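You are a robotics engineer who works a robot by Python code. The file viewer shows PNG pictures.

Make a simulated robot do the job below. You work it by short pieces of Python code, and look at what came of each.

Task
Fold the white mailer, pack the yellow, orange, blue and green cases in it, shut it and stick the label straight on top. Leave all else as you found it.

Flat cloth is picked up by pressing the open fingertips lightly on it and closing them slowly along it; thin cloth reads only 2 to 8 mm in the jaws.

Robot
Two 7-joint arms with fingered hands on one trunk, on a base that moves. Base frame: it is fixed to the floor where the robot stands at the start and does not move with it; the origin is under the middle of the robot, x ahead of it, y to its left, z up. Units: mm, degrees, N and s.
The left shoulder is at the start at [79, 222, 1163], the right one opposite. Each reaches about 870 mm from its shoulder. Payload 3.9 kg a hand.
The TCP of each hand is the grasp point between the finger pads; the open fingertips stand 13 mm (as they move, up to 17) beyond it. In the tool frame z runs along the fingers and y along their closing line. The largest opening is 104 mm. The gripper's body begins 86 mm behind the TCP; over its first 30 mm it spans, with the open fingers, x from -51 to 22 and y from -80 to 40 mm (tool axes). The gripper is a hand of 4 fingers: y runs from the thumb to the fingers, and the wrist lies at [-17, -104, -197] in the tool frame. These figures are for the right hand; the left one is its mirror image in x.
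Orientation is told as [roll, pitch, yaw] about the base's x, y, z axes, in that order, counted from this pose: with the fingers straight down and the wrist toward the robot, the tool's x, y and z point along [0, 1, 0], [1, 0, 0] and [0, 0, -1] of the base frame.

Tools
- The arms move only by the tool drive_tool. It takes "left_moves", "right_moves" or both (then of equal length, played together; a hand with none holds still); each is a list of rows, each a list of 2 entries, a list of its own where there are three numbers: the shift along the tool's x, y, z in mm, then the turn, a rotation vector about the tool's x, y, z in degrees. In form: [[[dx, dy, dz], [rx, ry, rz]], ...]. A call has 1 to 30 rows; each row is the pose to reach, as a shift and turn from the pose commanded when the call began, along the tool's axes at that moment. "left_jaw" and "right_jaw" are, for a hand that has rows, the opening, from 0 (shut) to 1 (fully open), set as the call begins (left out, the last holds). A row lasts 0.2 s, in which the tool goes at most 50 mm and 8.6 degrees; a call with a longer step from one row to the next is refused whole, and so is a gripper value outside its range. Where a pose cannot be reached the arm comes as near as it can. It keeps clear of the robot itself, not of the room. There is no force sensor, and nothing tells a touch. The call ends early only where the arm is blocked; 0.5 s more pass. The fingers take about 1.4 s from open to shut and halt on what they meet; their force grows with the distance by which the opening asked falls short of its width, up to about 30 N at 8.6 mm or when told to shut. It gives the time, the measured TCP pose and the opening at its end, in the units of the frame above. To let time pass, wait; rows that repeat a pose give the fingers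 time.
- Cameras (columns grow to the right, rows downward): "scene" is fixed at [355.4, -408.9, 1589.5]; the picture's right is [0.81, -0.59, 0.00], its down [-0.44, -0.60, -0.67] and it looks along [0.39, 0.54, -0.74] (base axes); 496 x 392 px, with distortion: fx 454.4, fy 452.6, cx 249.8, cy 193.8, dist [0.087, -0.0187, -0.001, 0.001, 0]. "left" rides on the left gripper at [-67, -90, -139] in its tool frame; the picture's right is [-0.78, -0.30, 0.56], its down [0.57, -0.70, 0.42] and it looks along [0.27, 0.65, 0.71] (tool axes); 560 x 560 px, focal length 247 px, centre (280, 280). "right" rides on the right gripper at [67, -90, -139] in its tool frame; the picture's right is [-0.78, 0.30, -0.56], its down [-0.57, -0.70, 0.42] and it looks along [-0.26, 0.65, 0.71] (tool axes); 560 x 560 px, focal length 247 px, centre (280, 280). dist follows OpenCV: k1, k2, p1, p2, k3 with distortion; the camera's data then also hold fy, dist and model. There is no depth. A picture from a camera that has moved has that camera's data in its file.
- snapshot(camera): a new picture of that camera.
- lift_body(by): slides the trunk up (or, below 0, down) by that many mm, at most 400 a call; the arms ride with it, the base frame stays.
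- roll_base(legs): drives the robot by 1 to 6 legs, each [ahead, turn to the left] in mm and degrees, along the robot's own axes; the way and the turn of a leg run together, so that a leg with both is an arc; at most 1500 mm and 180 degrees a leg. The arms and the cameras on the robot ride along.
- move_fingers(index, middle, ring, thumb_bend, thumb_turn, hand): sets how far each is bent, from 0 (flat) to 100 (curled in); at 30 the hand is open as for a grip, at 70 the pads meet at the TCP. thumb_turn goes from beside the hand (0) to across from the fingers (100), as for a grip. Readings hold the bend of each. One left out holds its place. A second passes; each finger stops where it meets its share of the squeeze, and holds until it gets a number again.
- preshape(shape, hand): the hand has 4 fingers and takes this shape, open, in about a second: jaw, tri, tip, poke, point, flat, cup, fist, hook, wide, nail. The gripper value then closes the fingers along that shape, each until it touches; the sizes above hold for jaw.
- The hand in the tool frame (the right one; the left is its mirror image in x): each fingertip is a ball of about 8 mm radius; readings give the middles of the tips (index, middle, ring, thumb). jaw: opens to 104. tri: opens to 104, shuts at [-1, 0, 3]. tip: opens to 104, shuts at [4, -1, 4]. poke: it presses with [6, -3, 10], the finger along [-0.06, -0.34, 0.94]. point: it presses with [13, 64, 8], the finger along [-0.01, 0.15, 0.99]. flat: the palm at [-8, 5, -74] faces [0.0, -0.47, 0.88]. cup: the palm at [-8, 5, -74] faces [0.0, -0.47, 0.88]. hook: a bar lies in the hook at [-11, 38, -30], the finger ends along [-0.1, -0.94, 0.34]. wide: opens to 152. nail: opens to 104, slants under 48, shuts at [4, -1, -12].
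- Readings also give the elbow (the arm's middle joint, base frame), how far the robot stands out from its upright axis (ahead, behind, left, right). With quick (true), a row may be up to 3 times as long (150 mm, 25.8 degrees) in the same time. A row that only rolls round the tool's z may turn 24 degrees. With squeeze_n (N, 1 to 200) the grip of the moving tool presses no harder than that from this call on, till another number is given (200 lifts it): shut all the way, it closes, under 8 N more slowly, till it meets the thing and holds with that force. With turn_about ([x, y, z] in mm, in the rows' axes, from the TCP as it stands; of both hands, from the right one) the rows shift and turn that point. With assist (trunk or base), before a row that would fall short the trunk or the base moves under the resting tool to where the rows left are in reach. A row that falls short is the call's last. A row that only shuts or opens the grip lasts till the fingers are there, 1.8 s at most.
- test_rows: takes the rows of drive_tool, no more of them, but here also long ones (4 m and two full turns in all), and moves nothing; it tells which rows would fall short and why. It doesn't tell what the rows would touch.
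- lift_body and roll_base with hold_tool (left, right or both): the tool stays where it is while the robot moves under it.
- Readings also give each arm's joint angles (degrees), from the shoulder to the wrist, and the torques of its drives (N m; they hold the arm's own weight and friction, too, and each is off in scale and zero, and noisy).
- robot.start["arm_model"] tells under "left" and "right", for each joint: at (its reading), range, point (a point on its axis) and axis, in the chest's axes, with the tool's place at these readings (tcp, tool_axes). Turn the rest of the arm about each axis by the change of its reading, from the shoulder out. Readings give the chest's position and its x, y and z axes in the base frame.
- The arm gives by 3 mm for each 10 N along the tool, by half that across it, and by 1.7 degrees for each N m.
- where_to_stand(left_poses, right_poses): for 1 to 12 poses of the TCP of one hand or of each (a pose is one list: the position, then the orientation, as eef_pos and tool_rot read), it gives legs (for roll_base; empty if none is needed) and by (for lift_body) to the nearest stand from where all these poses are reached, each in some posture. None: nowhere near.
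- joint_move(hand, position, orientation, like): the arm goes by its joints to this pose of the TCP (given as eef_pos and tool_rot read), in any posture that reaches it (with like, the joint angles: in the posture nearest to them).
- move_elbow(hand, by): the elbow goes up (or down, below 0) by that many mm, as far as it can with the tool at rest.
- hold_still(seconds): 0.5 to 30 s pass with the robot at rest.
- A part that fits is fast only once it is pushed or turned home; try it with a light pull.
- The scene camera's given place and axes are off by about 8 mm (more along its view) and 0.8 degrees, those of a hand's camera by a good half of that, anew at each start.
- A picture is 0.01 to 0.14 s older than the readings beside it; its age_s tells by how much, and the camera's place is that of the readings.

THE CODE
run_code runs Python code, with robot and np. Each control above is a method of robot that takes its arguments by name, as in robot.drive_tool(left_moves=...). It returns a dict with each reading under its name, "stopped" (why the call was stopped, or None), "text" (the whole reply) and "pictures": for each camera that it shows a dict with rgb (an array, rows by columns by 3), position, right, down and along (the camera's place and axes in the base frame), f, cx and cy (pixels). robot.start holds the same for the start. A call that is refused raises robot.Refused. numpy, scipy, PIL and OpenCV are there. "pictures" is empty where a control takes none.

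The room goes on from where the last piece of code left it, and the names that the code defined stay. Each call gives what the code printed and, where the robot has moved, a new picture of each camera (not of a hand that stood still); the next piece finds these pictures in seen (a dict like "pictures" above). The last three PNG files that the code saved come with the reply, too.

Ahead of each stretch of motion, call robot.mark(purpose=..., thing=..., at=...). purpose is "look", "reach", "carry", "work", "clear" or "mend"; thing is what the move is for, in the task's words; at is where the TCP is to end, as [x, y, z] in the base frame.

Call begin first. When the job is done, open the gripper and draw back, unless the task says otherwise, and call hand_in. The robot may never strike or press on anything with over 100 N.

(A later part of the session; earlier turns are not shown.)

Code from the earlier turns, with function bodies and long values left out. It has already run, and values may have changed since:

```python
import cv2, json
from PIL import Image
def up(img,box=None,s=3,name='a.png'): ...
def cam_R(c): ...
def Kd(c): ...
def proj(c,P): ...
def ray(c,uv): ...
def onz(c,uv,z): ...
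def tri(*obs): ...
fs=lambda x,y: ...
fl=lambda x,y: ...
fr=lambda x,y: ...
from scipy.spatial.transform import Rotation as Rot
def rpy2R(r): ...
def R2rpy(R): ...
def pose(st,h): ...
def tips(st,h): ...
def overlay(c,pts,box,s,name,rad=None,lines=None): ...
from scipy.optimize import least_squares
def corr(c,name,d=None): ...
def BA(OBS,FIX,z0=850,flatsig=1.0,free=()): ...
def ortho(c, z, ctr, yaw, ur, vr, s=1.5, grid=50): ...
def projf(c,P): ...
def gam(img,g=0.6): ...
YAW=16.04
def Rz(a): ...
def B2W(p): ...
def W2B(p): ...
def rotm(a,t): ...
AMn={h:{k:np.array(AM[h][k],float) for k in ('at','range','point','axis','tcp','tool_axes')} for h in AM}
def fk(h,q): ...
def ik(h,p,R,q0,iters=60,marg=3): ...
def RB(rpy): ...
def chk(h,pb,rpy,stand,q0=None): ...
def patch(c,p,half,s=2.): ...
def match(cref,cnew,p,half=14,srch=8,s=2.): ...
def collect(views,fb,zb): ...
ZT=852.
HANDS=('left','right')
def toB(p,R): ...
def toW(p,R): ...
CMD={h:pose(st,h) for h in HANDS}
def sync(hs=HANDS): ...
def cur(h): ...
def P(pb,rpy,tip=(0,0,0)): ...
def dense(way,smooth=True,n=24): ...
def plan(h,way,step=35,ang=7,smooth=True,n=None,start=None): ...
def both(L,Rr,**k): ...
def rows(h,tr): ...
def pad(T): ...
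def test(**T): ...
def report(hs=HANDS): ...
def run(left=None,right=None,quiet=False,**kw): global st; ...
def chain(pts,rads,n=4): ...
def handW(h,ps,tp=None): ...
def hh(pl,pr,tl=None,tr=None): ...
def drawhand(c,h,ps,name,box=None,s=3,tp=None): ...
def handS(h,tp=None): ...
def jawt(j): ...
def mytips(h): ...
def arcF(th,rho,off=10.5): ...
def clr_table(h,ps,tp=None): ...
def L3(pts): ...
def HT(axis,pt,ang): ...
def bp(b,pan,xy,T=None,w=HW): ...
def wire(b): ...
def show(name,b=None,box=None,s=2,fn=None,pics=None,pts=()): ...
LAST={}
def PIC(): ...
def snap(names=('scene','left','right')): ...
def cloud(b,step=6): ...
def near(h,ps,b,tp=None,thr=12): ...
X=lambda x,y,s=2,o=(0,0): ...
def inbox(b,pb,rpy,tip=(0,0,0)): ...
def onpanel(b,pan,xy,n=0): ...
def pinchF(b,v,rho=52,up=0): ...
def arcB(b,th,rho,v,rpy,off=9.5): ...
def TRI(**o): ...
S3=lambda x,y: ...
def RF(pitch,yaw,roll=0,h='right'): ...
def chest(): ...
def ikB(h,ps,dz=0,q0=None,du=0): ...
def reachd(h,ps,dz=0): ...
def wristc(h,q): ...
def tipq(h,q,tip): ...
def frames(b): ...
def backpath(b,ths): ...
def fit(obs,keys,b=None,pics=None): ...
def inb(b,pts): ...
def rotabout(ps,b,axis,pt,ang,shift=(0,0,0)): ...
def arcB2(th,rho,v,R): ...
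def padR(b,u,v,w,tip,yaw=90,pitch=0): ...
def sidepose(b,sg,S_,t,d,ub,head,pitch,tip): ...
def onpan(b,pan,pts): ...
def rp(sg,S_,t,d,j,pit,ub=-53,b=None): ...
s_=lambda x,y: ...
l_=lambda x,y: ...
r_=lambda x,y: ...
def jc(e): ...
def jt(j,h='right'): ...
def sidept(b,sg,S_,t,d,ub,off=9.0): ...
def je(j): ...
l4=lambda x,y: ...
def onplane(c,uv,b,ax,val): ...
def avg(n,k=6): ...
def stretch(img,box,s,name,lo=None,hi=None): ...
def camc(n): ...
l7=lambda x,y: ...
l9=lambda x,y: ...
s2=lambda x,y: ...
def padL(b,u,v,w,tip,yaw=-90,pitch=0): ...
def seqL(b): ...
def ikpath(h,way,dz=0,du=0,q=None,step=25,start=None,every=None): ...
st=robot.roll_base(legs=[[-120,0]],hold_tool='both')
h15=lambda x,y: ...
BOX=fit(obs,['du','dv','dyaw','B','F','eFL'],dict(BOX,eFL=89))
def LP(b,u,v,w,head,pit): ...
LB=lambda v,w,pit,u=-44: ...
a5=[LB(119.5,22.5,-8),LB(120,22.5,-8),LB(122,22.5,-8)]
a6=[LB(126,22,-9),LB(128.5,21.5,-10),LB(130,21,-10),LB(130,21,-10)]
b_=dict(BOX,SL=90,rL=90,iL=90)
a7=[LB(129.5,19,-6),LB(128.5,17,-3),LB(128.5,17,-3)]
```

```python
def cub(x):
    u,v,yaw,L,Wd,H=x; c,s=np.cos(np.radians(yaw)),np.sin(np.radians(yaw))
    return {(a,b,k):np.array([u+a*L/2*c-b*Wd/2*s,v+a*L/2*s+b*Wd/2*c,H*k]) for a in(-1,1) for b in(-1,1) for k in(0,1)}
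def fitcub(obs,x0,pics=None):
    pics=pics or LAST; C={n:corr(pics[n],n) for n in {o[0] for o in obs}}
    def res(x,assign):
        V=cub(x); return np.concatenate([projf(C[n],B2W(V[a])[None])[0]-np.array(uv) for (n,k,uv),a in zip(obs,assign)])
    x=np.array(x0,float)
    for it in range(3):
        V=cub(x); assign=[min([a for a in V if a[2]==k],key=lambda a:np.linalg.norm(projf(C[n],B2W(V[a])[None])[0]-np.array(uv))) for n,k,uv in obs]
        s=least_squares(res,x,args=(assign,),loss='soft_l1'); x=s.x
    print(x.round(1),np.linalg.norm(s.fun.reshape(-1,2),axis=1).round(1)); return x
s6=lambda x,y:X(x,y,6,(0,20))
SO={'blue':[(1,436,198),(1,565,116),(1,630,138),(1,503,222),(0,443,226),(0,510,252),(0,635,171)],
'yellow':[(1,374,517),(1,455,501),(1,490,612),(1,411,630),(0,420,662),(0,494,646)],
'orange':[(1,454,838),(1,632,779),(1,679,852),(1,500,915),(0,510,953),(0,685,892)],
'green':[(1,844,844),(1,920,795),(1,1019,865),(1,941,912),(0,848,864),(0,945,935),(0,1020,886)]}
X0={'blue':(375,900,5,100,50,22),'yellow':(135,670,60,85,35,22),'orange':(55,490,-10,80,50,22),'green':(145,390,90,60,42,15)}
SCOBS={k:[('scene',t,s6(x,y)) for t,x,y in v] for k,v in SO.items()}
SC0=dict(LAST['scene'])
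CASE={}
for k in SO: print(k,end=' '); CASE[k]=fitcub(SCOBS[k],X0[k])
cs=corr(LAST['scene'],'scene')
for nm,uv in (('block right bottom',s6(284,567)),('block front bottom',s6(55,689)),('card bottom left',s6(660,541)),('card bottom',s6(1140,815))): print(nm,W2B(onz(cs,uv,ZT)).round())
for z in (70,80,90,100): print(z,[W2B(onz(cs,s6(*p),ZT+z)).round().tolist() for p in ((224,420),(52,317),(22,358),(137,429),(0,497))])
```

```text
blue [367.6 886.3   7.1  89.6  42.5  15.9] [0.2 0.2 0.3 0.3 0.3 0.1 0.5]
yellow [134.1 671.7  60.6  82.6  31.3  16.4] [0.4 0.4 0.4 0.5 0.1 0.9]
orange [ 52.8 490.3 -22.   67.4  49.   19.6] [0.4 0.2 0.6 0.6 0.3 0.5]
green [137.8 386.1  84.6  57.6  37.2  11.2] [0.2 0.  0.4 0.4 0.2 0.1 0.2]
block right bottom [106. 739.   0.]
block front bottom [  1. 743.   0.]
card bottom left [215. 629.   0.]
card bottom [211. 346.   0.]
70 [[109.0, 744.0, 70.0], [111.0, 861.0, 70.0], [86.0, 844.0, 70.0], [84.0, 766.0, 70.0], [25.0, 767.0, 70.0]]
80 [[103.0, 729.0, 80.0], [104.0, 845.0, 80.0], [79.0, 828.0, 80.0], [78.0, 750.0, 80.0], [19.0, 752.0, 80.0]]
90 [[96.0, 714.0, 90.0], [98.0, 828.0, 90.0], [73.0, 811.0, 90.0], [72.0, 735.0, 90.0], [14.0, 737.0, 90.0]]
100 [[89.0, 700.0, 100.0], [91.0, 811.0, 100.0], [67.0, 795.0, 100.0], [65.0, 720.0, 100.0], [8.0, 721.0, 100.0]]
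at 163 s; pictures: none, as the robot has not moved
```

```python
def robB():
    c,A=chest(); return W2B(c),np.degrees(np.arctan2(A[1,0],A[0,0]))-YAW
print(robB()); m=AMn['left']; print(np.round(m['point']))
cardtr=onplane(camc('scene'),(279,47),dict(BOX,du=0,dv=0,dyaw=0),1,205); print('card top right',cardtr)
def ikS(h,ps,stand,q0,iters=60):
    u,v,hd,w=stand; A=Rot.from_euler('z',hd,degrees=True).as_matrix(); c=np.array([u,v,w])
    q,e,a,pts=ik(h,A.T@(ps[0]-c),A.T@ps[1],q0,iters); return q,e+3*a,pts@A.T+c
def gpose(k,yaw,w=13): return P((CASE[k][0],CASE[k][1],w),(0,0,yaw))
GY={'yellow':-29.4,'orange':-22,'blue':7.1,'green':-5.4}
PL={'yellow':(24,-55),'orange':(3,14),'blue':(-2,64),'green':(-30,-55)}
def flapposes(b,sg):
    # handshake pose, fingers outside the dust flap
    out=[]
    for (u,v,w,th) in ((100,150,175,35),(35,125,180,45),(-15,125,110,45)):
        s,c=np.sin(np.radians(th)),np.cos(np.radians(th)); y=np.array([s,sg*c,0]); z=np.array([c,-sg*s,0]); R=np.c_[np.cross(y,z),y,z]
        R=Rot.from_rotvec([0,20,0],degrees=True).as_matrix()@R
        out.append(inbox(b,(u,sg*v,w),R,(0,40,4)))
    return out
q0=np.array([10,30,-40,100,0,-70,45.])
for bx in [dict(BOX,du=-10,dv=130,dyaw=-28)]:
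  for stand in [(-450,490,-40,457),(-450,490,-40,400),(-450,520,-35,400),(-450,560,-35,400),(-450,520,-35,340)]:
    print(stand)
    for k in GY:
        q,e,pts=ikS('left',gpose(k,GY[k]),stand,q0); q2,e2,p2=ikS('left',inbox(bx,PL[k]+(15,),(0,0,0)),stand,q0); q3,e3,_=ikS('left',gpose(k,GY[k],130),stand,q0)
        print('  ',k,q.round(),round(e),'elb',pts[3].round(),'| up',q3[3].round(),round(e3),'| place',q2.round(),round(e2))
```

```text
(array([-594.8,   11.4,  458.9]), np.float64(1.0088118708626261))
[[  70.  154.    0.]
 [  79.  222.    2.]
 [ 115.  230.  -76.]
 [ 226.  236. -248.]
 [ 296.  191. -172.]
 [ 410.  163.   37.]
 [ 443.  163.   -7.]]
card top right [359.1 205.  263. ]
(-450, 490, -40, 457)
   yellow [-49.  63.   4. 114.  30. -25.  37.] 0 elb [-209.  897.  381.] | up 130.0 0 | place [ 33.   1. -50.  68.  -9. -73.  72.] 0
   orange [-30.  45. -20. 126.  -5. -57.  60.] 0 elb [-219.  836.  267.] | up 141.0 0 | place [ 21.   9. -47.  85. -12. -75.  67.] 0
   blue [  4.  64.  -7.  40.  69. -33.   7.] 0 elb [-52. 784. 331.] | up 62.0 0 | place [ 15.  15. -44.  93. -11. -75.  63.] 0
   green [ -1.  30. -24. 105.  -7. -74.  67.] 0 elb [-152.  704.  199.] | up 120.0 0 | place [ 25.   1. -52.  78. -15. -78.  73.] 0
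(-450, 490, -40, 400)
   yellow [-54.  58.  18. 123.  42. -35.  25.] 0 elb [-238.  901.  324.] | up 135.0 0 | place [ 34.   2. -47.  77.  -7. -81.  68.] 0
   orange [-31.  46. -14. 135.   1. -64.  55.] 0 elb [-219.  842.  217.] | up 141.0 21 | place [ 23.  10. -45.  93. -10. -84.  63.] 0
   blue [ -6.  67.   5.  54.  63. -40.  15.] 0 elb [-73. 816. 290.] | up 66.0 0 | place [ 17.  16. -42. 101.  -9. -83.  60.] 0
   green [  0.  31. -22. 113.  -4. -83.  64.] 0 elb [-141.  705.  147.] | up 125.0 0 | place [ 27.   2. -51.  86. -13. -86.  69.] 0
(-450, 520, -35, 400)
   yellow [-40.  61.   7. 123.  36. -41.  30.] 0 elb [-225.  934.  297.] | up 135.0 0 | place [ 45.  -5. -52.  61.  -2. -76.  71.] 0
   orange [-17.  41. -23. 131.  -1. -71.  53.] 0 elb [-211.  845.  180.] | up 140.0 0 | place [ 32.   3. -49.  81.  -7. -81.  65.] 0
   blue [  3.  63.   0.  59.  52. -44.  21.] 0 elb [-82. 849. 271.] | up 70.0 0 | place [ 26.   9. -46.  90.  -7. -81.  61.] 0
   green [ 10.  25. -28. 105.  -6. -84.  63.] 0 elb [-139.  705.  141.] | up 116.0 0 | place [ 36.  -5. -55.  73.  -8. -82.  72.] 0
(-450, 560, -35, 400)
   yellow [-33.  59.   1. 124.  31. -46.  35.] 0 elb [-210.  961.  275.] | up 136.0 0 | place [ 55. -11. -55.  45.   4. -70.  74.] 0
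   orange [-10.  37. -28. 127.  -3. -75.  54.] 0 elb [-194.  851.  160.] | up 140.0 0 | place [ 39.  -1. -50.  70.  -4. -78.  68.] 0
   blue [  3.  61.   0.  64.  45. -47.  28.] 0 elb [-86. 884. 260.] | up 76.0 0 | place [ 32.   5. -48.  81.  -6. -79.  63.] 0
   green [ 15.  21. -31.  99.  -8. -85.  65.] 0 elb [-130.  710.  141.] | up 110.0 0 | place [ 45.  -9. -56.  60.  -3. -78.  76.] 0
(-450, 520, -35, 340)
   yellow [-41.  57.  18. 130.  44. -52.  23.] 0 elb [-240.  933.  228.] | up 137.0 0 | place [ 47.  -4. -49.  69.  -0. -84.  68.] 0
   orange [-15.  40. -18. 139.   5. -81.  49.] 0 elb [-202.  837.  116.] | up 141.0 0 | place [ 35.   3. -47.  87.  -4. -89.  62.] 0
   blue [ -0.  66.   8.  66.  52. -52.  22.] 0 elb [-89. 863. 225.] | up 73.0 0 | place [ 29.   9. -44.  96.  -4. -90.  58.] 0
   green [ 13.  26. -26. 112.  -3. -93.  61.] 0 elb [-122.  698.   88.] | up 119.0 0 | place [ 40.  -4. -52.  80.  -5. -91.  69.] 0
at 163 s; pictures: none, as the robot has not moved
```

```python
BOX.update(dv=BOX['dv']-2.5)
def carry(ps,b0,b1):
    M=frames(b1)['base']@np.linalg.inv(frames(b0)['base']); return M[:3,:3]@ps[0]+M[:3,3],M[:3,:3]@ps[1]
def lerpb(b0,b1,t): return {k:b0[k]+(b1[k]-b0[k])*t for k in b0}
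B1=dict(BOX,du=0,dv=130,dyaw=-28)
g0=(cur('left')[0]+[0,0,3.5],cur('left')[1])
drag=[carry(g0,BOX,lerpb(BOX,B1,t)) for t in np.linspace(0,1,6)]
upR=[inbox(BOX,(-69,-15,45),(-1,1,0)),inbox(BOX,(-74,-22,104),(0,0,4))]
restR=[P((-175,-100,128),(0,0,35)),P((-205,-140,130),(0,0,52))]
for o in ikpath('left',drag): print(o)
for o in ikpath('right',upR+restR): print('R',o)
TL=[g0]*4+plan('left',drag[1:],start=g0,step=22,ang=4); TR=plan('right',upR+restR,step=26,ang=7)
print(len(TL),len(TR)); test(left=TL,right=TR)
for i,(l,r) in enumerate(zip(TL,TR+[TR[-1]]*20)):
    t=np.clip((R2rpy(l[1])[2]-R2rpy(g0[1])[2])/(B1['dyaw']-BOX['dyaw']),0,1); print(i,round(t,2),r[0].round(),near('right',r,lerpb(BOX,B1,t),jt(.8),15),hh(l,r,mytips('left'),jt(.8))[0])
```

```text
([12, 34, -32, 108, 62, -67, -44], 0, [-445, 381, 221])
([19, 38, -32, 99, 75, -70, -57], 0, [-411, 395, 244])
([27, 39, -34, 87, 85, -74, -70], 0, [-374, 396, 268])
([37, 39, -37, 71, 92, -80, -84], 0, [-333, 384, 294])
([49, 34, -43, 48, 97, -86, -101], 0, [-286, 348, 325])
([54, 28, -36, 29, 88, -95, -112], 76, [-268, 319, 336])
R ([4, 24, -46, 115, -5, -74, 43], 0, [-477, -306, 188])
R ([5, 26, -42, 125, 1, -79, 38], 0, [-470, -319, 194])
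R ([-4, 39, -31, 139, 22, -74, 16], 0, [-514, -380, 223])
R ([-15, 6, -11, 141, 28, -95, -32], 0, [-571, -236, 174])
16 11
left hand would fall short: row 15, 16 (row 15: the arm is stretched; short by 9.0 mm and 2.0 degrees; the last pose is in reach with the trunk moved by -100.0 mm; with assist the robot looks for a place from which the rows are in reach)
left fingertips at the last pose, as now bent (base frame): [[540.0, 161.0, 870.0], [558.0, 156.0, 871.0], [578.0, 152.0, 874.0], [553.0, 179.0, 871.0]]
right fingertips at the last pose, as now bent (base frame): [[451.0, -226.0, 978.0], [472.0, -234.0, 978.0], [493.0, -242.0, 982.0], [425.0, -322.0, 979.0]]
0 -0.0 [-128.  -46.   17.] {'mid-base': 2, 'ring-base': 6, 'idx-base': 3, 'thumb-F': 1} 75.2
1 -0.0 [-125.  -45.   41.] {'thumb-F': 13} 76.3
2 -0.0 [-126.  -46.   65.] {} 78.4
3 -0.0 [-127.  -49.   89.] {} 84.3
4 0.04 [-131.  -55.  108.] {} 99.4
5 0.13 [-144.  -68.  118.] {} 123.1
6 0.22 [-161.  -85.  125.] {} 152.8
7 0.3 [-176. -102.  128.] {} 187.0
8 0.39 [-188. -116.  129.] {} 220.6
9 0.48 [-199. -132.  130.] {} 256.7
10 0.57 [-205. -140.  130.] {} 284.8
11 0.67 [-205. -140.  130.] {} 303.7
12 0.76 [-205. -140.  130.] {} 322.6
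13 0.86 [-205. -140.  130.] {} 341.2
14 0.95 [-205. -140.  130.] {} 358.6
15 1.0 [-205. -140.  130.] {} 367.4
at 163 s; pictures: scene
```

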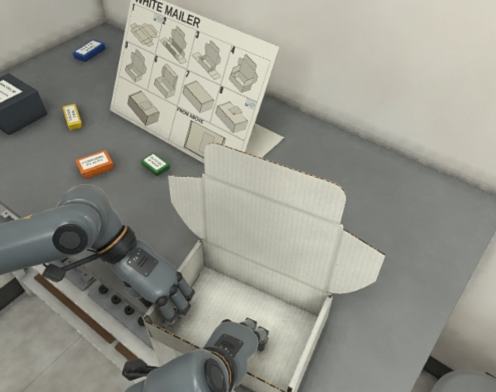

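```python
B1=dict(BOX,du=-12,dv=122,dyaw=-22)
drag=[carry(g0,BOX,lerpb(BOX,B1,t)) for t in np.linspace(0,1,6)]
restR=[P((-150,-85,120),(0,0,28)),P((-165,-130,120),(0,0,45))]
TL=[g0]*4+plan('left',drag[1:],start=g0,step=22,ang=4); TR=plan('right',upR+restR,step=26,ang=7)
rel=[inbox(B1,(-45,128,22),(0,-3,-90)),inbox(B1,(-46,125,34),(0,-3,-90)),inbox(B1,(-48,123,62),(0,-2,-88)),inbox(B1,(-54,123,100),(0,0,-82))]
restL=[P((-100,225,125),(0,0,-80)),P((-165,195,130),(0,0,-50))]
for o in ikpath('left',drag+rel+restL)[4:]: print(o)
print(ikpath('right',upR+restR)[-1])
t=robot.test_rows(left_moves=rows('left',TL),right_moves=rows('right',TR+[TR[-1]]*(len(TL)-len(TR)))); print(t['text'][:150])
if 'every row' in t['text']:
    robot.mark(purpose='carry',thing='white mailer, slide it clear of the table edge',at=B2W(drag[-1][0]).tolist())
    run(left=TL,right=TR)
    BOX=B1; snap(); show('scene',BOX,pics=LAST); show('left',BOX,pics=LAST,s=1.5); show('right',BOX,pics=LAST,s=1.5)
```

```text
([41, 39, -40, 64, 96, -82, -91], 0, [-319, 381, 308])
([53, 32, -45, 39, 99, -89, -108], 0, [-274, 337, 337])
([52, 34, -46, 42, 101, -88, -106], 0, [-277, 344, 337])
([52, 37, -47, 48, 102, -87, -103], 0, [-283, 358, 339])
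([51, 43, -48, 59, 105, -85, -96], 0, [-295, 386, 350])
([49, 51, -48, 73, 106, -81, -84], 0, [-314, 420, 365])
([31, 71, -42, 113, 99, -58, -47], 0, [-408, 493, 385])
([11, 79, -38, 137, 57, -43, 9], 0, [-478, 515, 393])
([-5, 45, -24, 137, 38, -69, 2], 0, [-512, -407, 245])
every row is in reach
left fingertips at the last pose, as now bent (base frame): [[518.0, 147.0, 870.0], [536.0, 144.0, 871.0], [556.0, 142.0, 874.0]
left tcp [ -4.2 258.   20.2] rpy [  -0.1   -3.3 -112.3] err [-0.9 -1.7 -0.3] [-0.2  0.2 -0.3] w 10.6 q [  49.   29.  -31.   41.   86.  -93. -107.] elb [-279.  329.  322.]
    tips [[-19.6, 243.0, 18.0], [-1.1, 237.0, 19.0], [17.3, 229.7, 22.6], [-4.1, 258.6, 18.1]] bend [62.0, 64.0, 63.0, 71.0, 100.0]
right tcp [-167.  -133.4  120.3] rpy [ 0.   0.1 44.9] err [-2.  -3.4  0.3] [-0.1  0.1 -0.1] w 83.6 q [ -4.  49. -25. 138.  39. -66.   5.] elb [-510. -421.  257.]
    tips [[-139.8, -91.1, 116.5], [-124.7, -107.3, 116.4], [-108.3, -121.8, 120.7], [-202.3, -169.2, 117.5]] bend [38.0, 38.0, 38.0, 38.0, 99.0]
at 167 s; pictures: scene, right, left, scene.png, left.png, right.png
```

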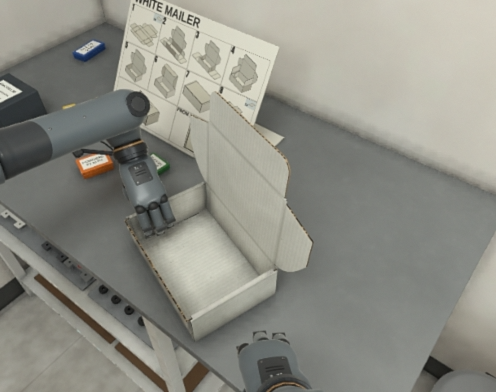

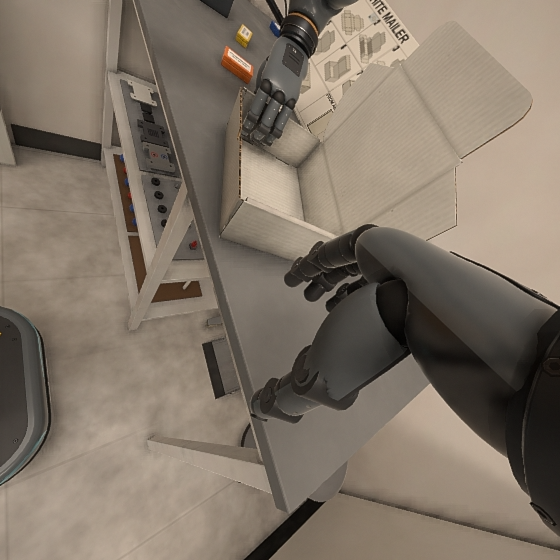

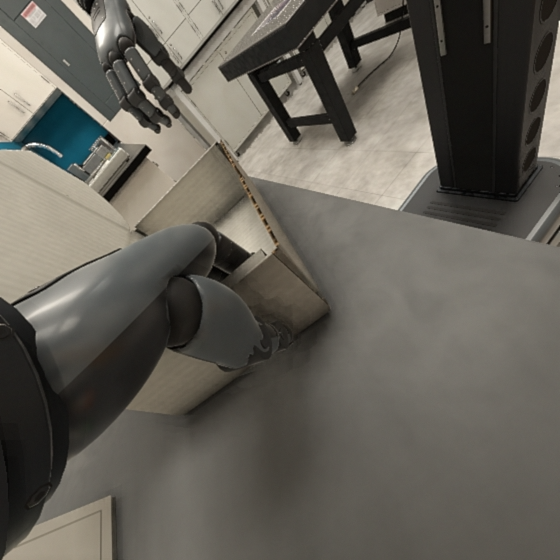

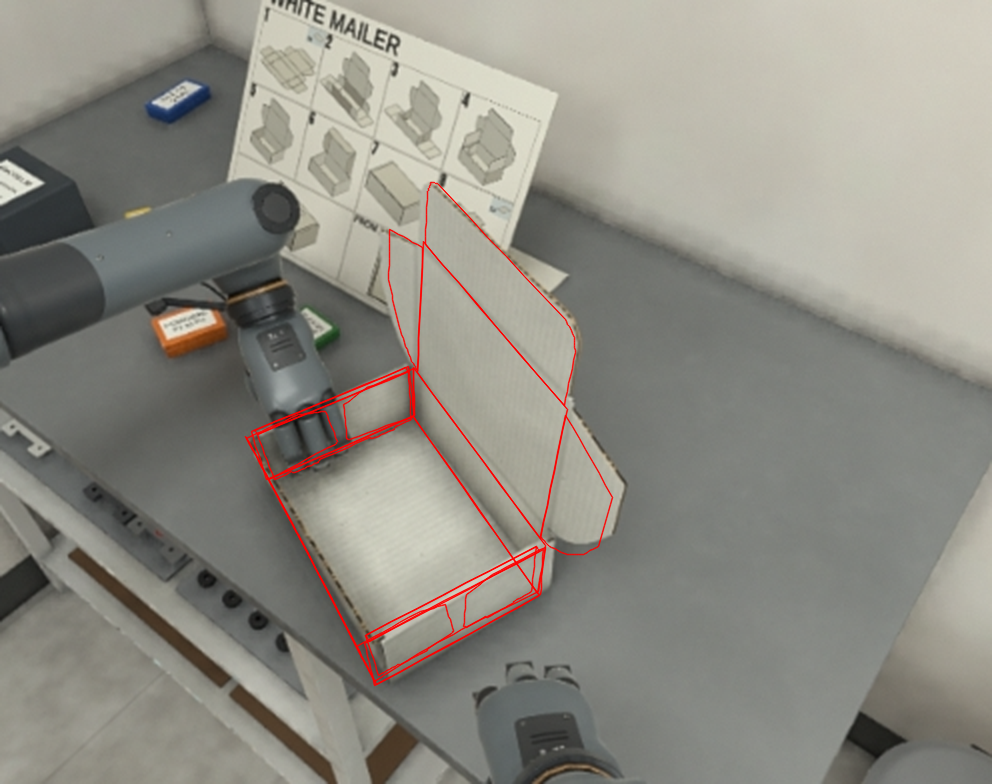

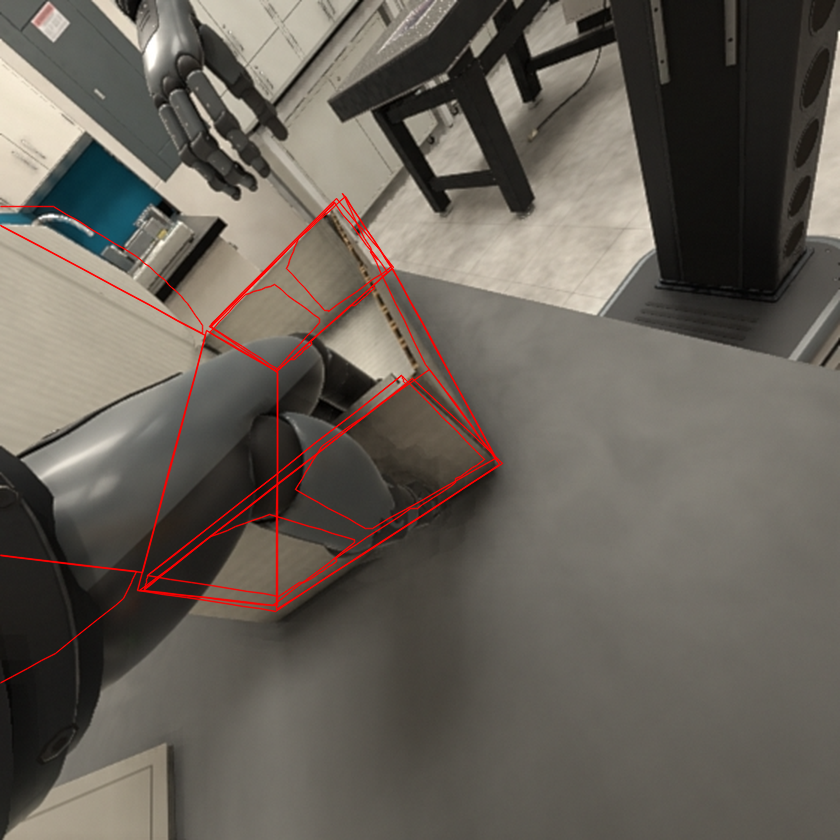

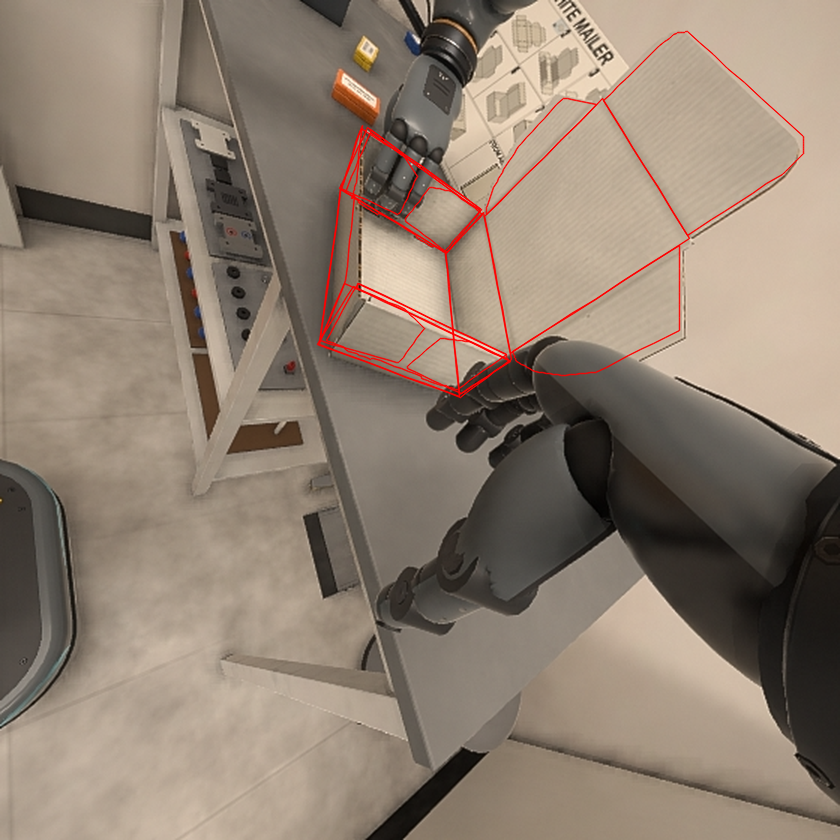

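```python
cl=corr(LAST['left'],'left')
print('black table feet',[W2B(onz(cl,uv,0)).round().tolist() for uv in ((295,141),(349,142))])
BOX.update(du=-7,dv=121,dyaw=-20)
robot.mark(purpose='clear',thing='white mailer, left wall',at=B2W(restL[-1][0]).tolist())
run(left=[cur('left'),rel[0]]+plan('left',rel[1:]+restL,start=rel[0],step=24,ang=7),left_jaw=.6)
print(st['stands out'])
for n in ('scene','left','right'): avg(n,3)
show('scene',BOX,box=(100,80,340,360),s=3.5,pics=LAST); show('left',BOX,pics=LAST,s=1.5); show('right',BOX,box=(180,0,560,300),pics=LAST,s=3)
```

```text
black table feet [[-1159.0, -1741.0, -852.0], [-1145.0, -1064.0, -852.0]]
left tcp [-166.5  193.8  129.7] rpy [ -0.2   0.  -50.1] err [-1.5 -1.2 -0.3] [-0.1  0.2 -0.1] w 61.2 q [ -5.  46. -16. 136.  51. -71. -10.] elb [-528.  440.  253.]
    tips [[-149.0, 157.4, 126.2], [-133.3, 171.2, 125.5], [-115.3, 183.7, 128.9], [-191.8, 224.1, 126.9]] bend [46.0, 46.0, 46.0, 47.0, 100.0]
[505.0, 242.0, 506.0, 510.0]
at 172 s; pictures: scene, left, scene.png, left.png, right.png
```

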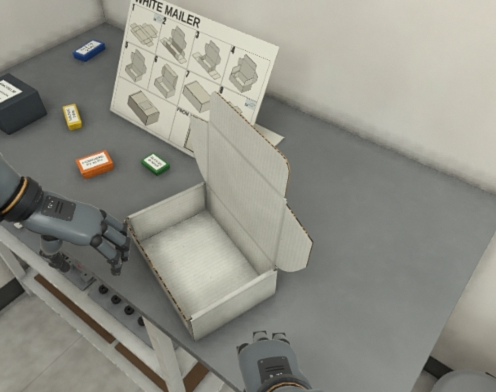

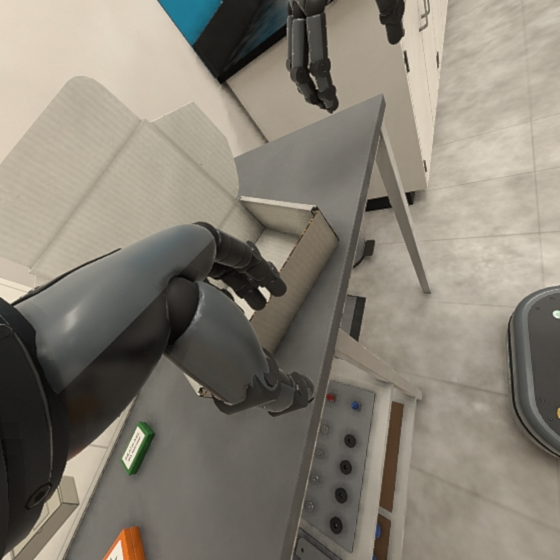

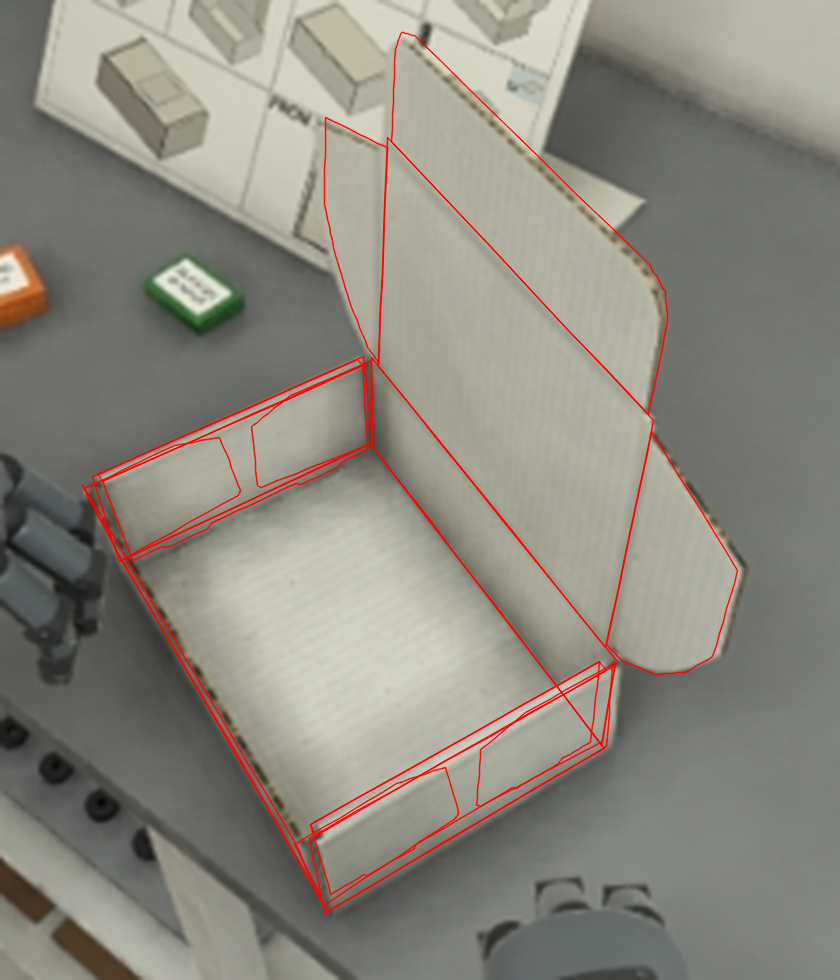

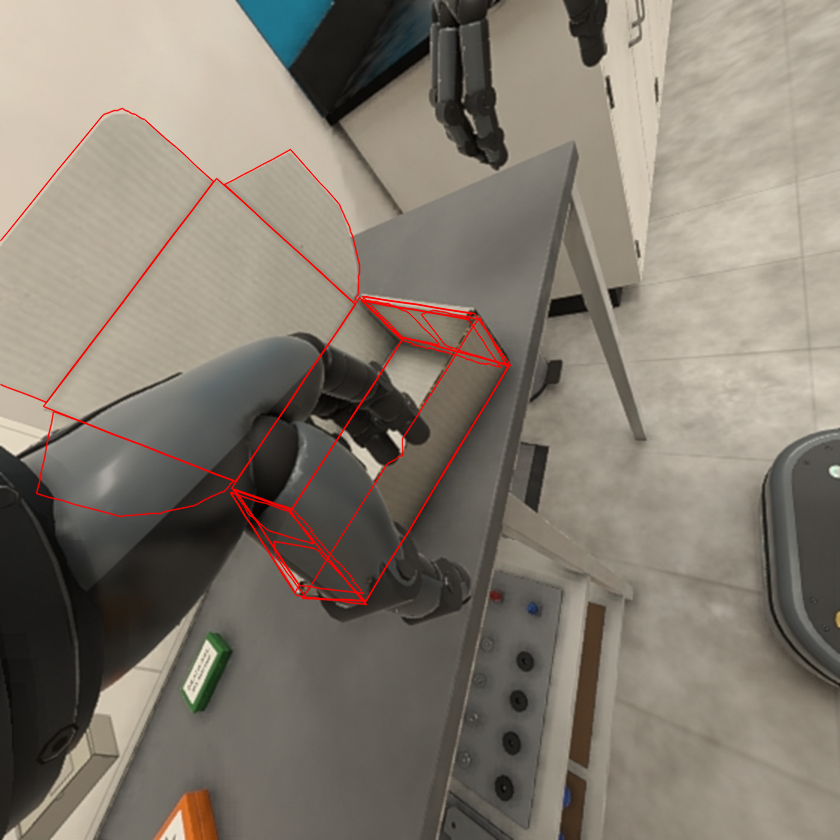

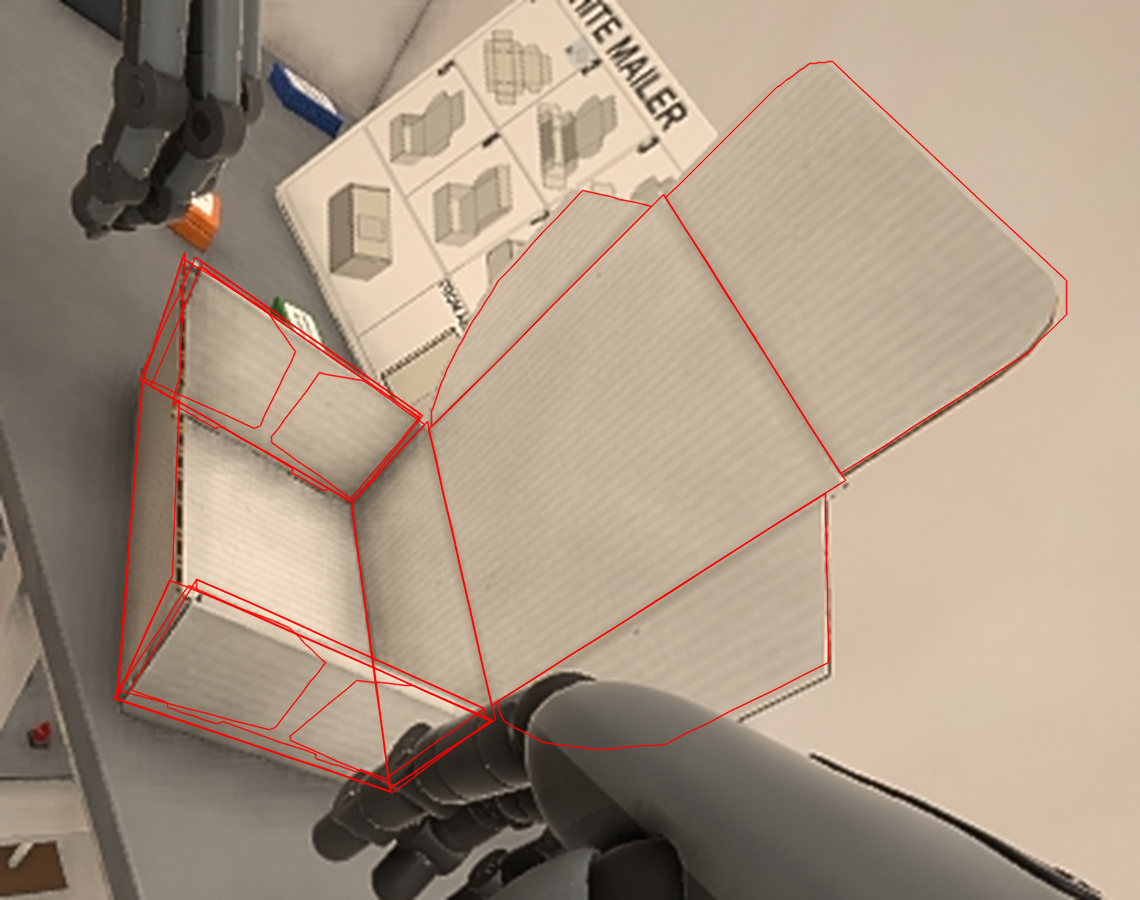

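```python
def rebase(old,new):
    (x0,y0,h0),(x1,y1,h1)=old,new; Rz=Rot.from_euler('z',h1-h0,degrees=True).as_matrix()
    for h in HANDS:
        p,R=CMD[h]; CMD[h]=(Rz@(p-[x0,y0,0])+[x1,y1,0],Rz@R)
robot.mark(purpose='reach',thing='yellow, orange, blue and green cases',at=B2W(np.array([-10,400,130.])).tolist())
st=robot.roll_base(legs=[[0,-105.3],[-505,0],[0,69.3]])
print(st['stopped'],robB(),st['stands out']); sync(); report()
for n in ('scene','left','right'): avg(n,3)
show('scene',BOX,pics=LAST); show('left',BOX,pics=LAST,s=2); show('right',BOX,pics=LAST,s=1.5)
```

```text
None (array([-451.9,  494.9,  459.3]), np.float64(-37.010461884445235)) [505.0, 241.0, 506.0, 511.0]
left tcp [ -4.4 377.8 129.5] rpy [ -0.2   0.1 -88.2] err [0. 0. 0.] [0. 0. 0.] w 61.2 q [ -5.  47. -16. 136.  51. -71. -10.] elb [-137.  795.  254.]
    tips [[-13.1, 338.3, 126.0], [7.8, 339.5, 125.2], [29.7, 338.2, 128.6], [-5.6, 417.2, 126.8]] bend [46.0, 46.0, 46.0, 47.0, 100.0]
right tcp [-204.7  119.7  121.8] rpy [-0.1  0.2  7.3] err [0. 0. 0.] [0. 0. 0.] w 83.6 q [ -4.  49. -25. 138.  40. -66.   4.] elb [-652.  106.  261.]
    tips [[-157.3, 136.6, 117.9], [-155.2, 114.5, 117.9], [-151.1, 93.0, 122.2], [-254.5, 112.8, 119.1]] bend [38.0, 38.0, 38.0, 38.0, 99.0]
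at 183 s; pictures: scene, right, left, scene.png, left.png, right.png
```

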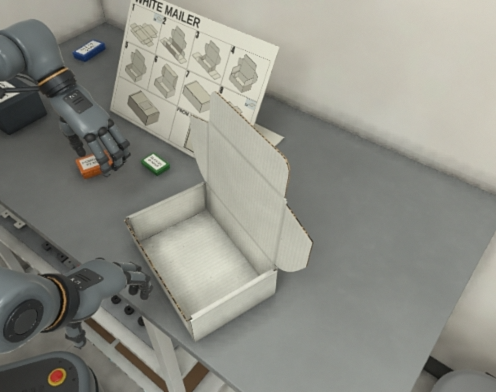

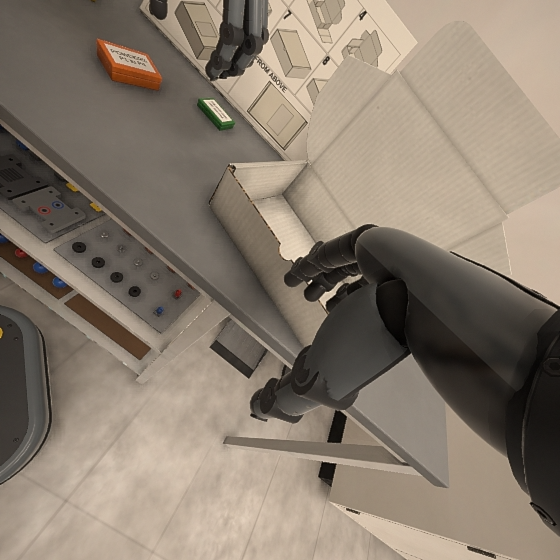

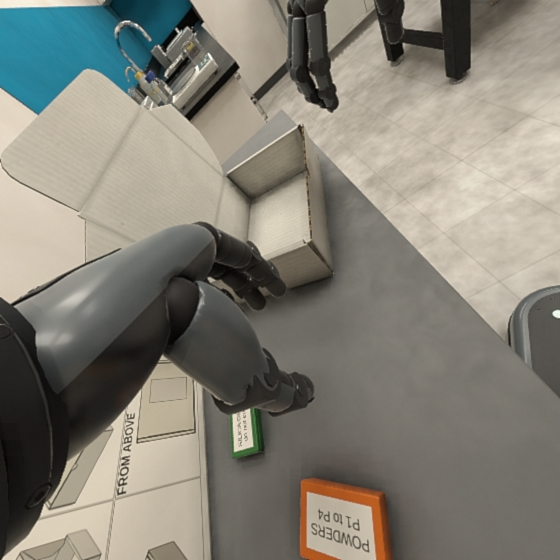

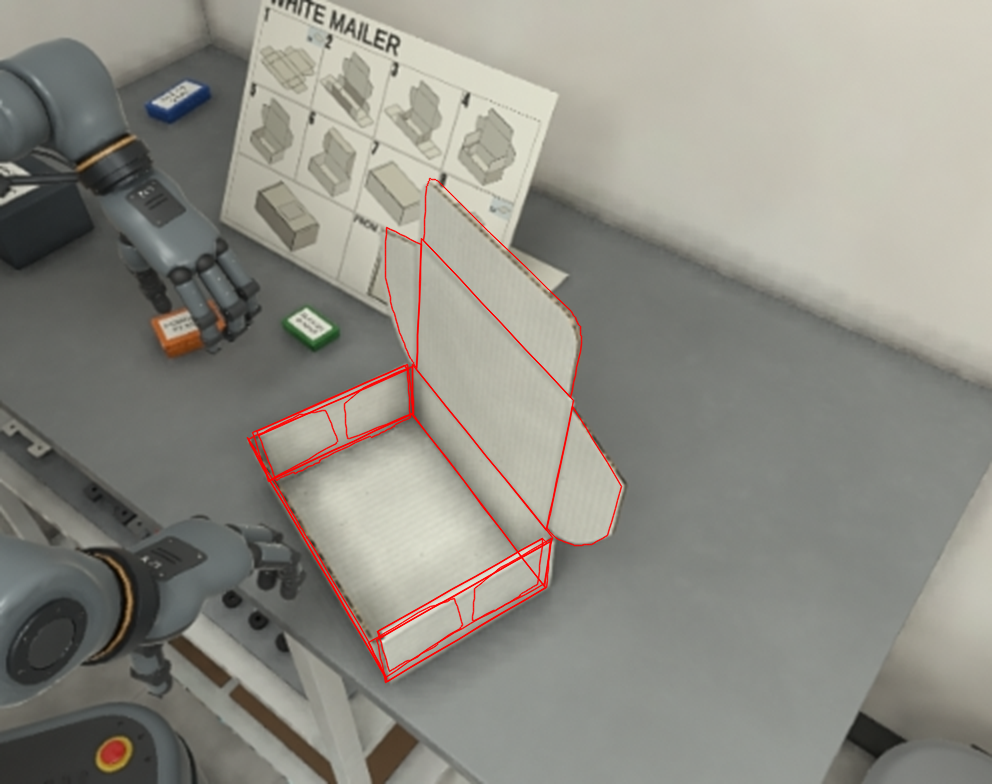

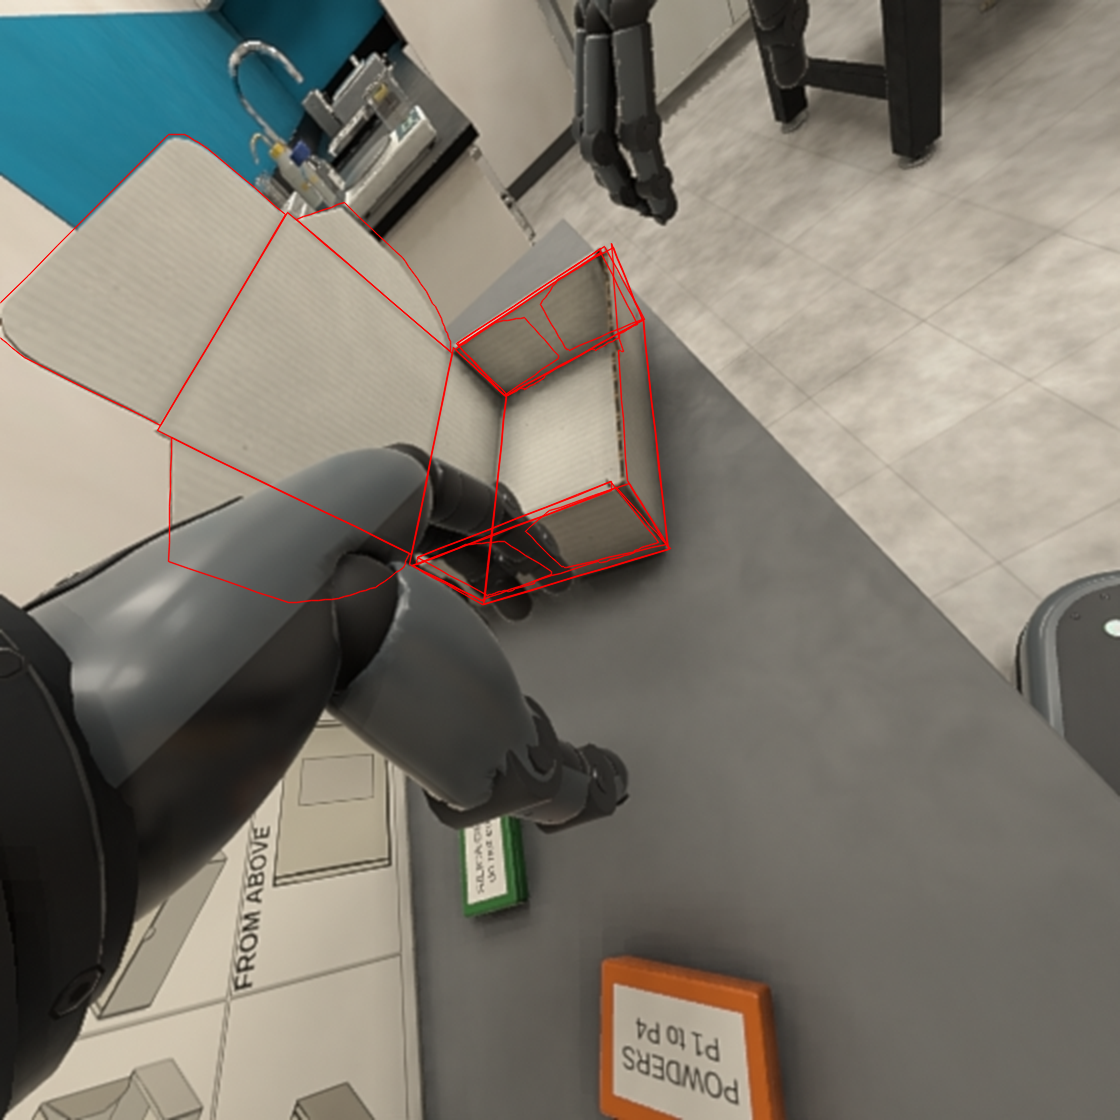

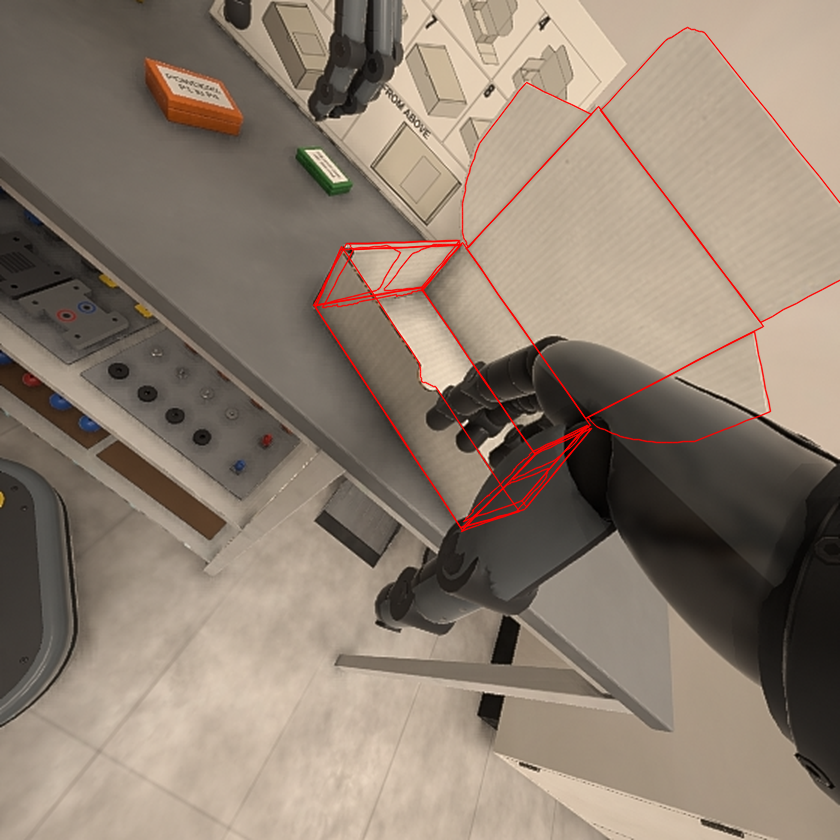

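```python
for n in ('left','right'): avg(n,6)
def planeimg(c,o,ex,ey,w,h,s):
    A,Bv=np.meshgrid(np.arange(0,w,1/s),np.arange(0,h,1/s)); Pn=np.array(o)+A[...,None]*np.array(ex)+Bv[...,None]*np.array(ey)
    uv=projf(c,B2W(Pn.reshape(-1,3))).reshape(A.shape+(2,)).astype(np.float32); return cv2.remap(c['rgb'],uv[...,0],uv[...,1],cv2.INTER_CUBIC)
dn=np.array([-np.sin(np.radians(29)),0,-np.cos(np.radians(29))]); o=np.array([212,640,0])-dn*310
Image.fromarray(planeimg(corr(LAST['right'],'right'),o,(0,-1,0),dn,440,315,2.5)).save('a.png')
Image.fromarray(planeimg(corr(LAST['left'],'left'),np.array([212,440,0])-dn*120,(0,-1,0),dn,240,125,4)).save('b.png')
o1=SCOBS['orange']+[('left',1,X(606,958)),('left',1,X(770,985)),('right',1,h15(146,58)),('right',1,h15(217,75)),('right',1,h15(243,118)),('right',1,h15(168,100)),('right',0,h15(168,121)),('right',0,h15(240,134))]
pics=dict(LAST,scene=SC0)
CASE['orange']=fitcub(o1,CASE['orange'],pics)
o2=SCOBS['green']+[('left',1,X(465,917)),('left',1,X(519,900)),('left',0,X(529,902)),('right',1,h15(297,149)),('right',1,h15(318,148)),('right',1,h15(353,183)),('right',0,h15(331,194))]
CASE['green']=fitcub(o2,CASE['green'],pics)
```

```text
[ 52.5 491.8 -21.5  69.   51.1  18.6] [0.5 0.7 0.5 1.3 0.5 0.7 0.6 4.  2.2 3.8 0.1 0.9 0.2 1. ]
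[139.8 387.6  84.   57.8  37.4  10. ] [0.7 0.5 0.4 0.1 0.9 0.6 0.9 1.8 0.9 1.1 0.9 1.1 0.8 0.7]
at 183 s; pictures: a.png, b.png
```

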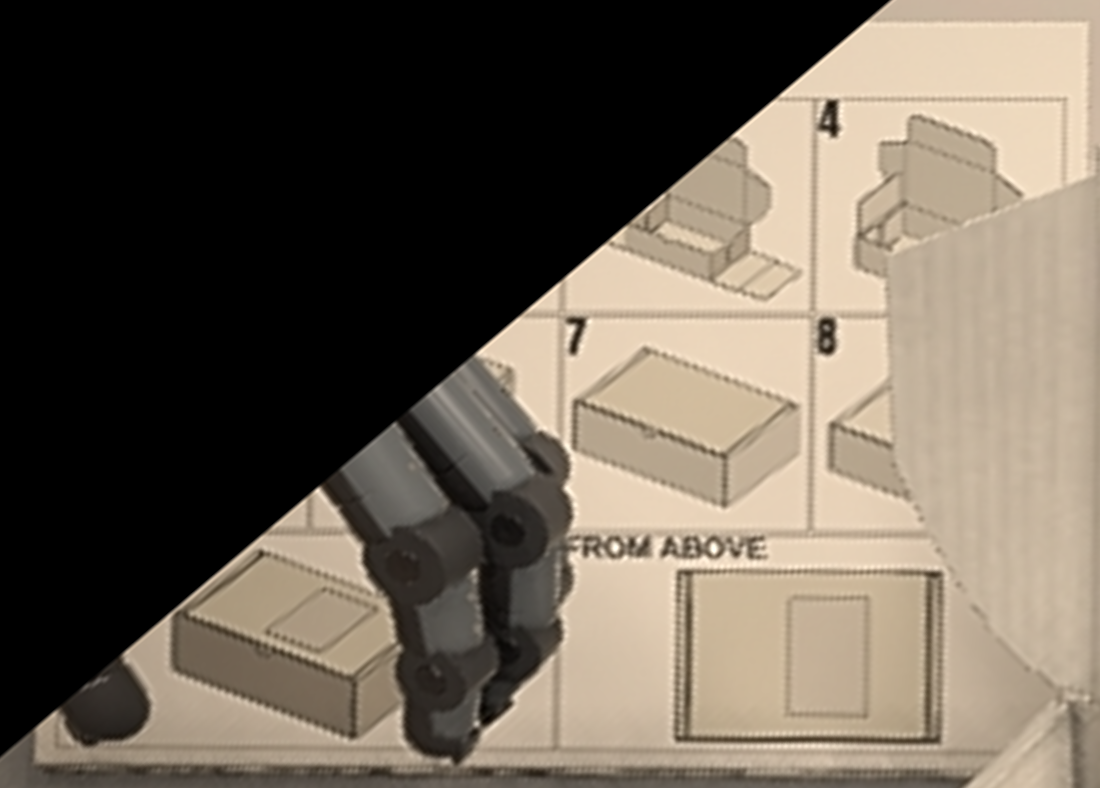

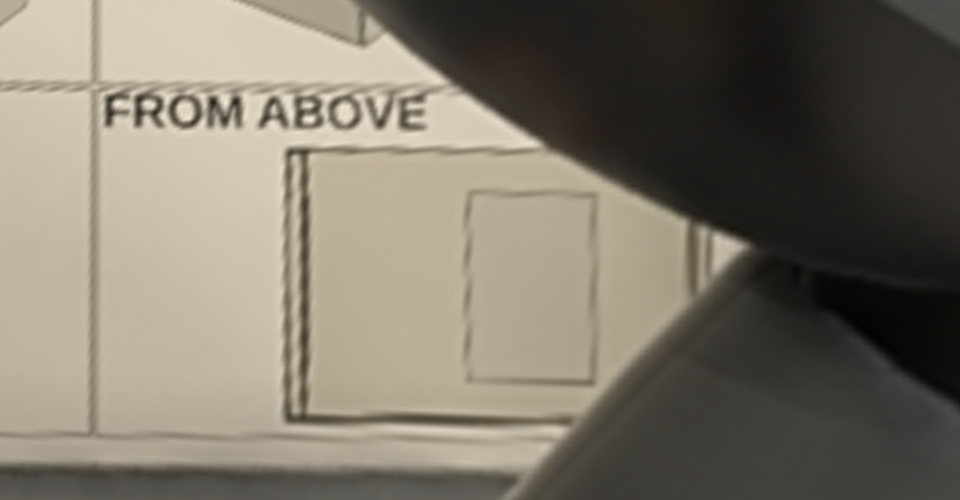

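```python
def cubw(x):
    V=cub(x); E=[]
    for k in (0,1): E.append([B2W(V[a,b,k]) for a,b in ((-1,-1),(1,-1),(1,1),(-1,1),(-1,-1))])
    E+=[[B2W(V[a,b,0]),B2W(V[a,b,1])] for a in(-1,1) for b in(-1,1)]; return E
def showc(name,xs,box=None,s=2,fn=None):
    c=corr(LAST[name],name); overlay(c,[],box or (0,0,c['rgb'].shape[1],c['rgb'].shape[0]),s,fn or name+'.png',None,sum([cubw(x) for x in xs],[]))
def gpose(k,w=13,dx=5,pitch=0): return P((CASE[k][0],CASE[k][1],w),(0,pitch,GY[k]),(dx,0,0))
GY={'yellow':-29.4,'orange':-21.5,'blue':7.1,'green':-6}
way=[P((70,520,115),(0,0,-60)),P((120,650,85),(0,0,-34)),gpose('yellow',55)]
for o in ikpath('left',way+[gpose('yellow')]): print(o)
TL=plan('left',way,step=36,ang=8); t=robot.test_rows(left_moves=rows('left',TL)); print(t['text'][:200])
if 'every row' in t['text']:
    robot.mark(purpose='reach',thing='yellow case',at=B2W(gpose('yellow')[0]).tolist())
    run(left=TL,left_jaw=.6); print(st['stands out'])
    avg('left',3); showc('left',[CASE['yellow'],CASE['orange'],CASE['green'],CASE['blue'],(53.5,797,0,105,115,74)])
```

```text
([-28, 43, 7, 136, 48, -65, -5], 0, [-230, 849, 268])
([-31, 25, 23, 127, 39, -67, -7], 0, [-293, 809, 229])
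([-28, 21, 23, 122, 35, -65, -8], 0, [-296, 789, 215])
([-27, 17, 22, 116, 33, -60, -12], 0, [-300, 772, 206])
every row is in reach
left fingertips at the last pose, as now bent (base frame): [[582.0, 576.0, 902.0], [587.0, 597.0, 902.0], [593.0, 618.0, 906.0], [508.0, 604.0, 903.0]]
left tcp [132.4 668.   55.1] rpy [ -0.1  -0.1 -29.4] err [0.7 0.6 0.1] [-0.1 -0.  -0. ] w 61.1 q [-35.  34.  18. 122.  39. -55.   3.] elb [-283.  845.  261.]
    tips [[161.6, 640.1, 51.7], [171.4, 658.6, 50.9], [183.8, 676.6, 54.4], [98.1, 687.4, 52.2]] bend [46.0, 46.0, 46.0, 47.0, 100.0]
[503.0, 241.0, 543.0, 511.0]
at 185 s; pictures: scene, left, left.png
```

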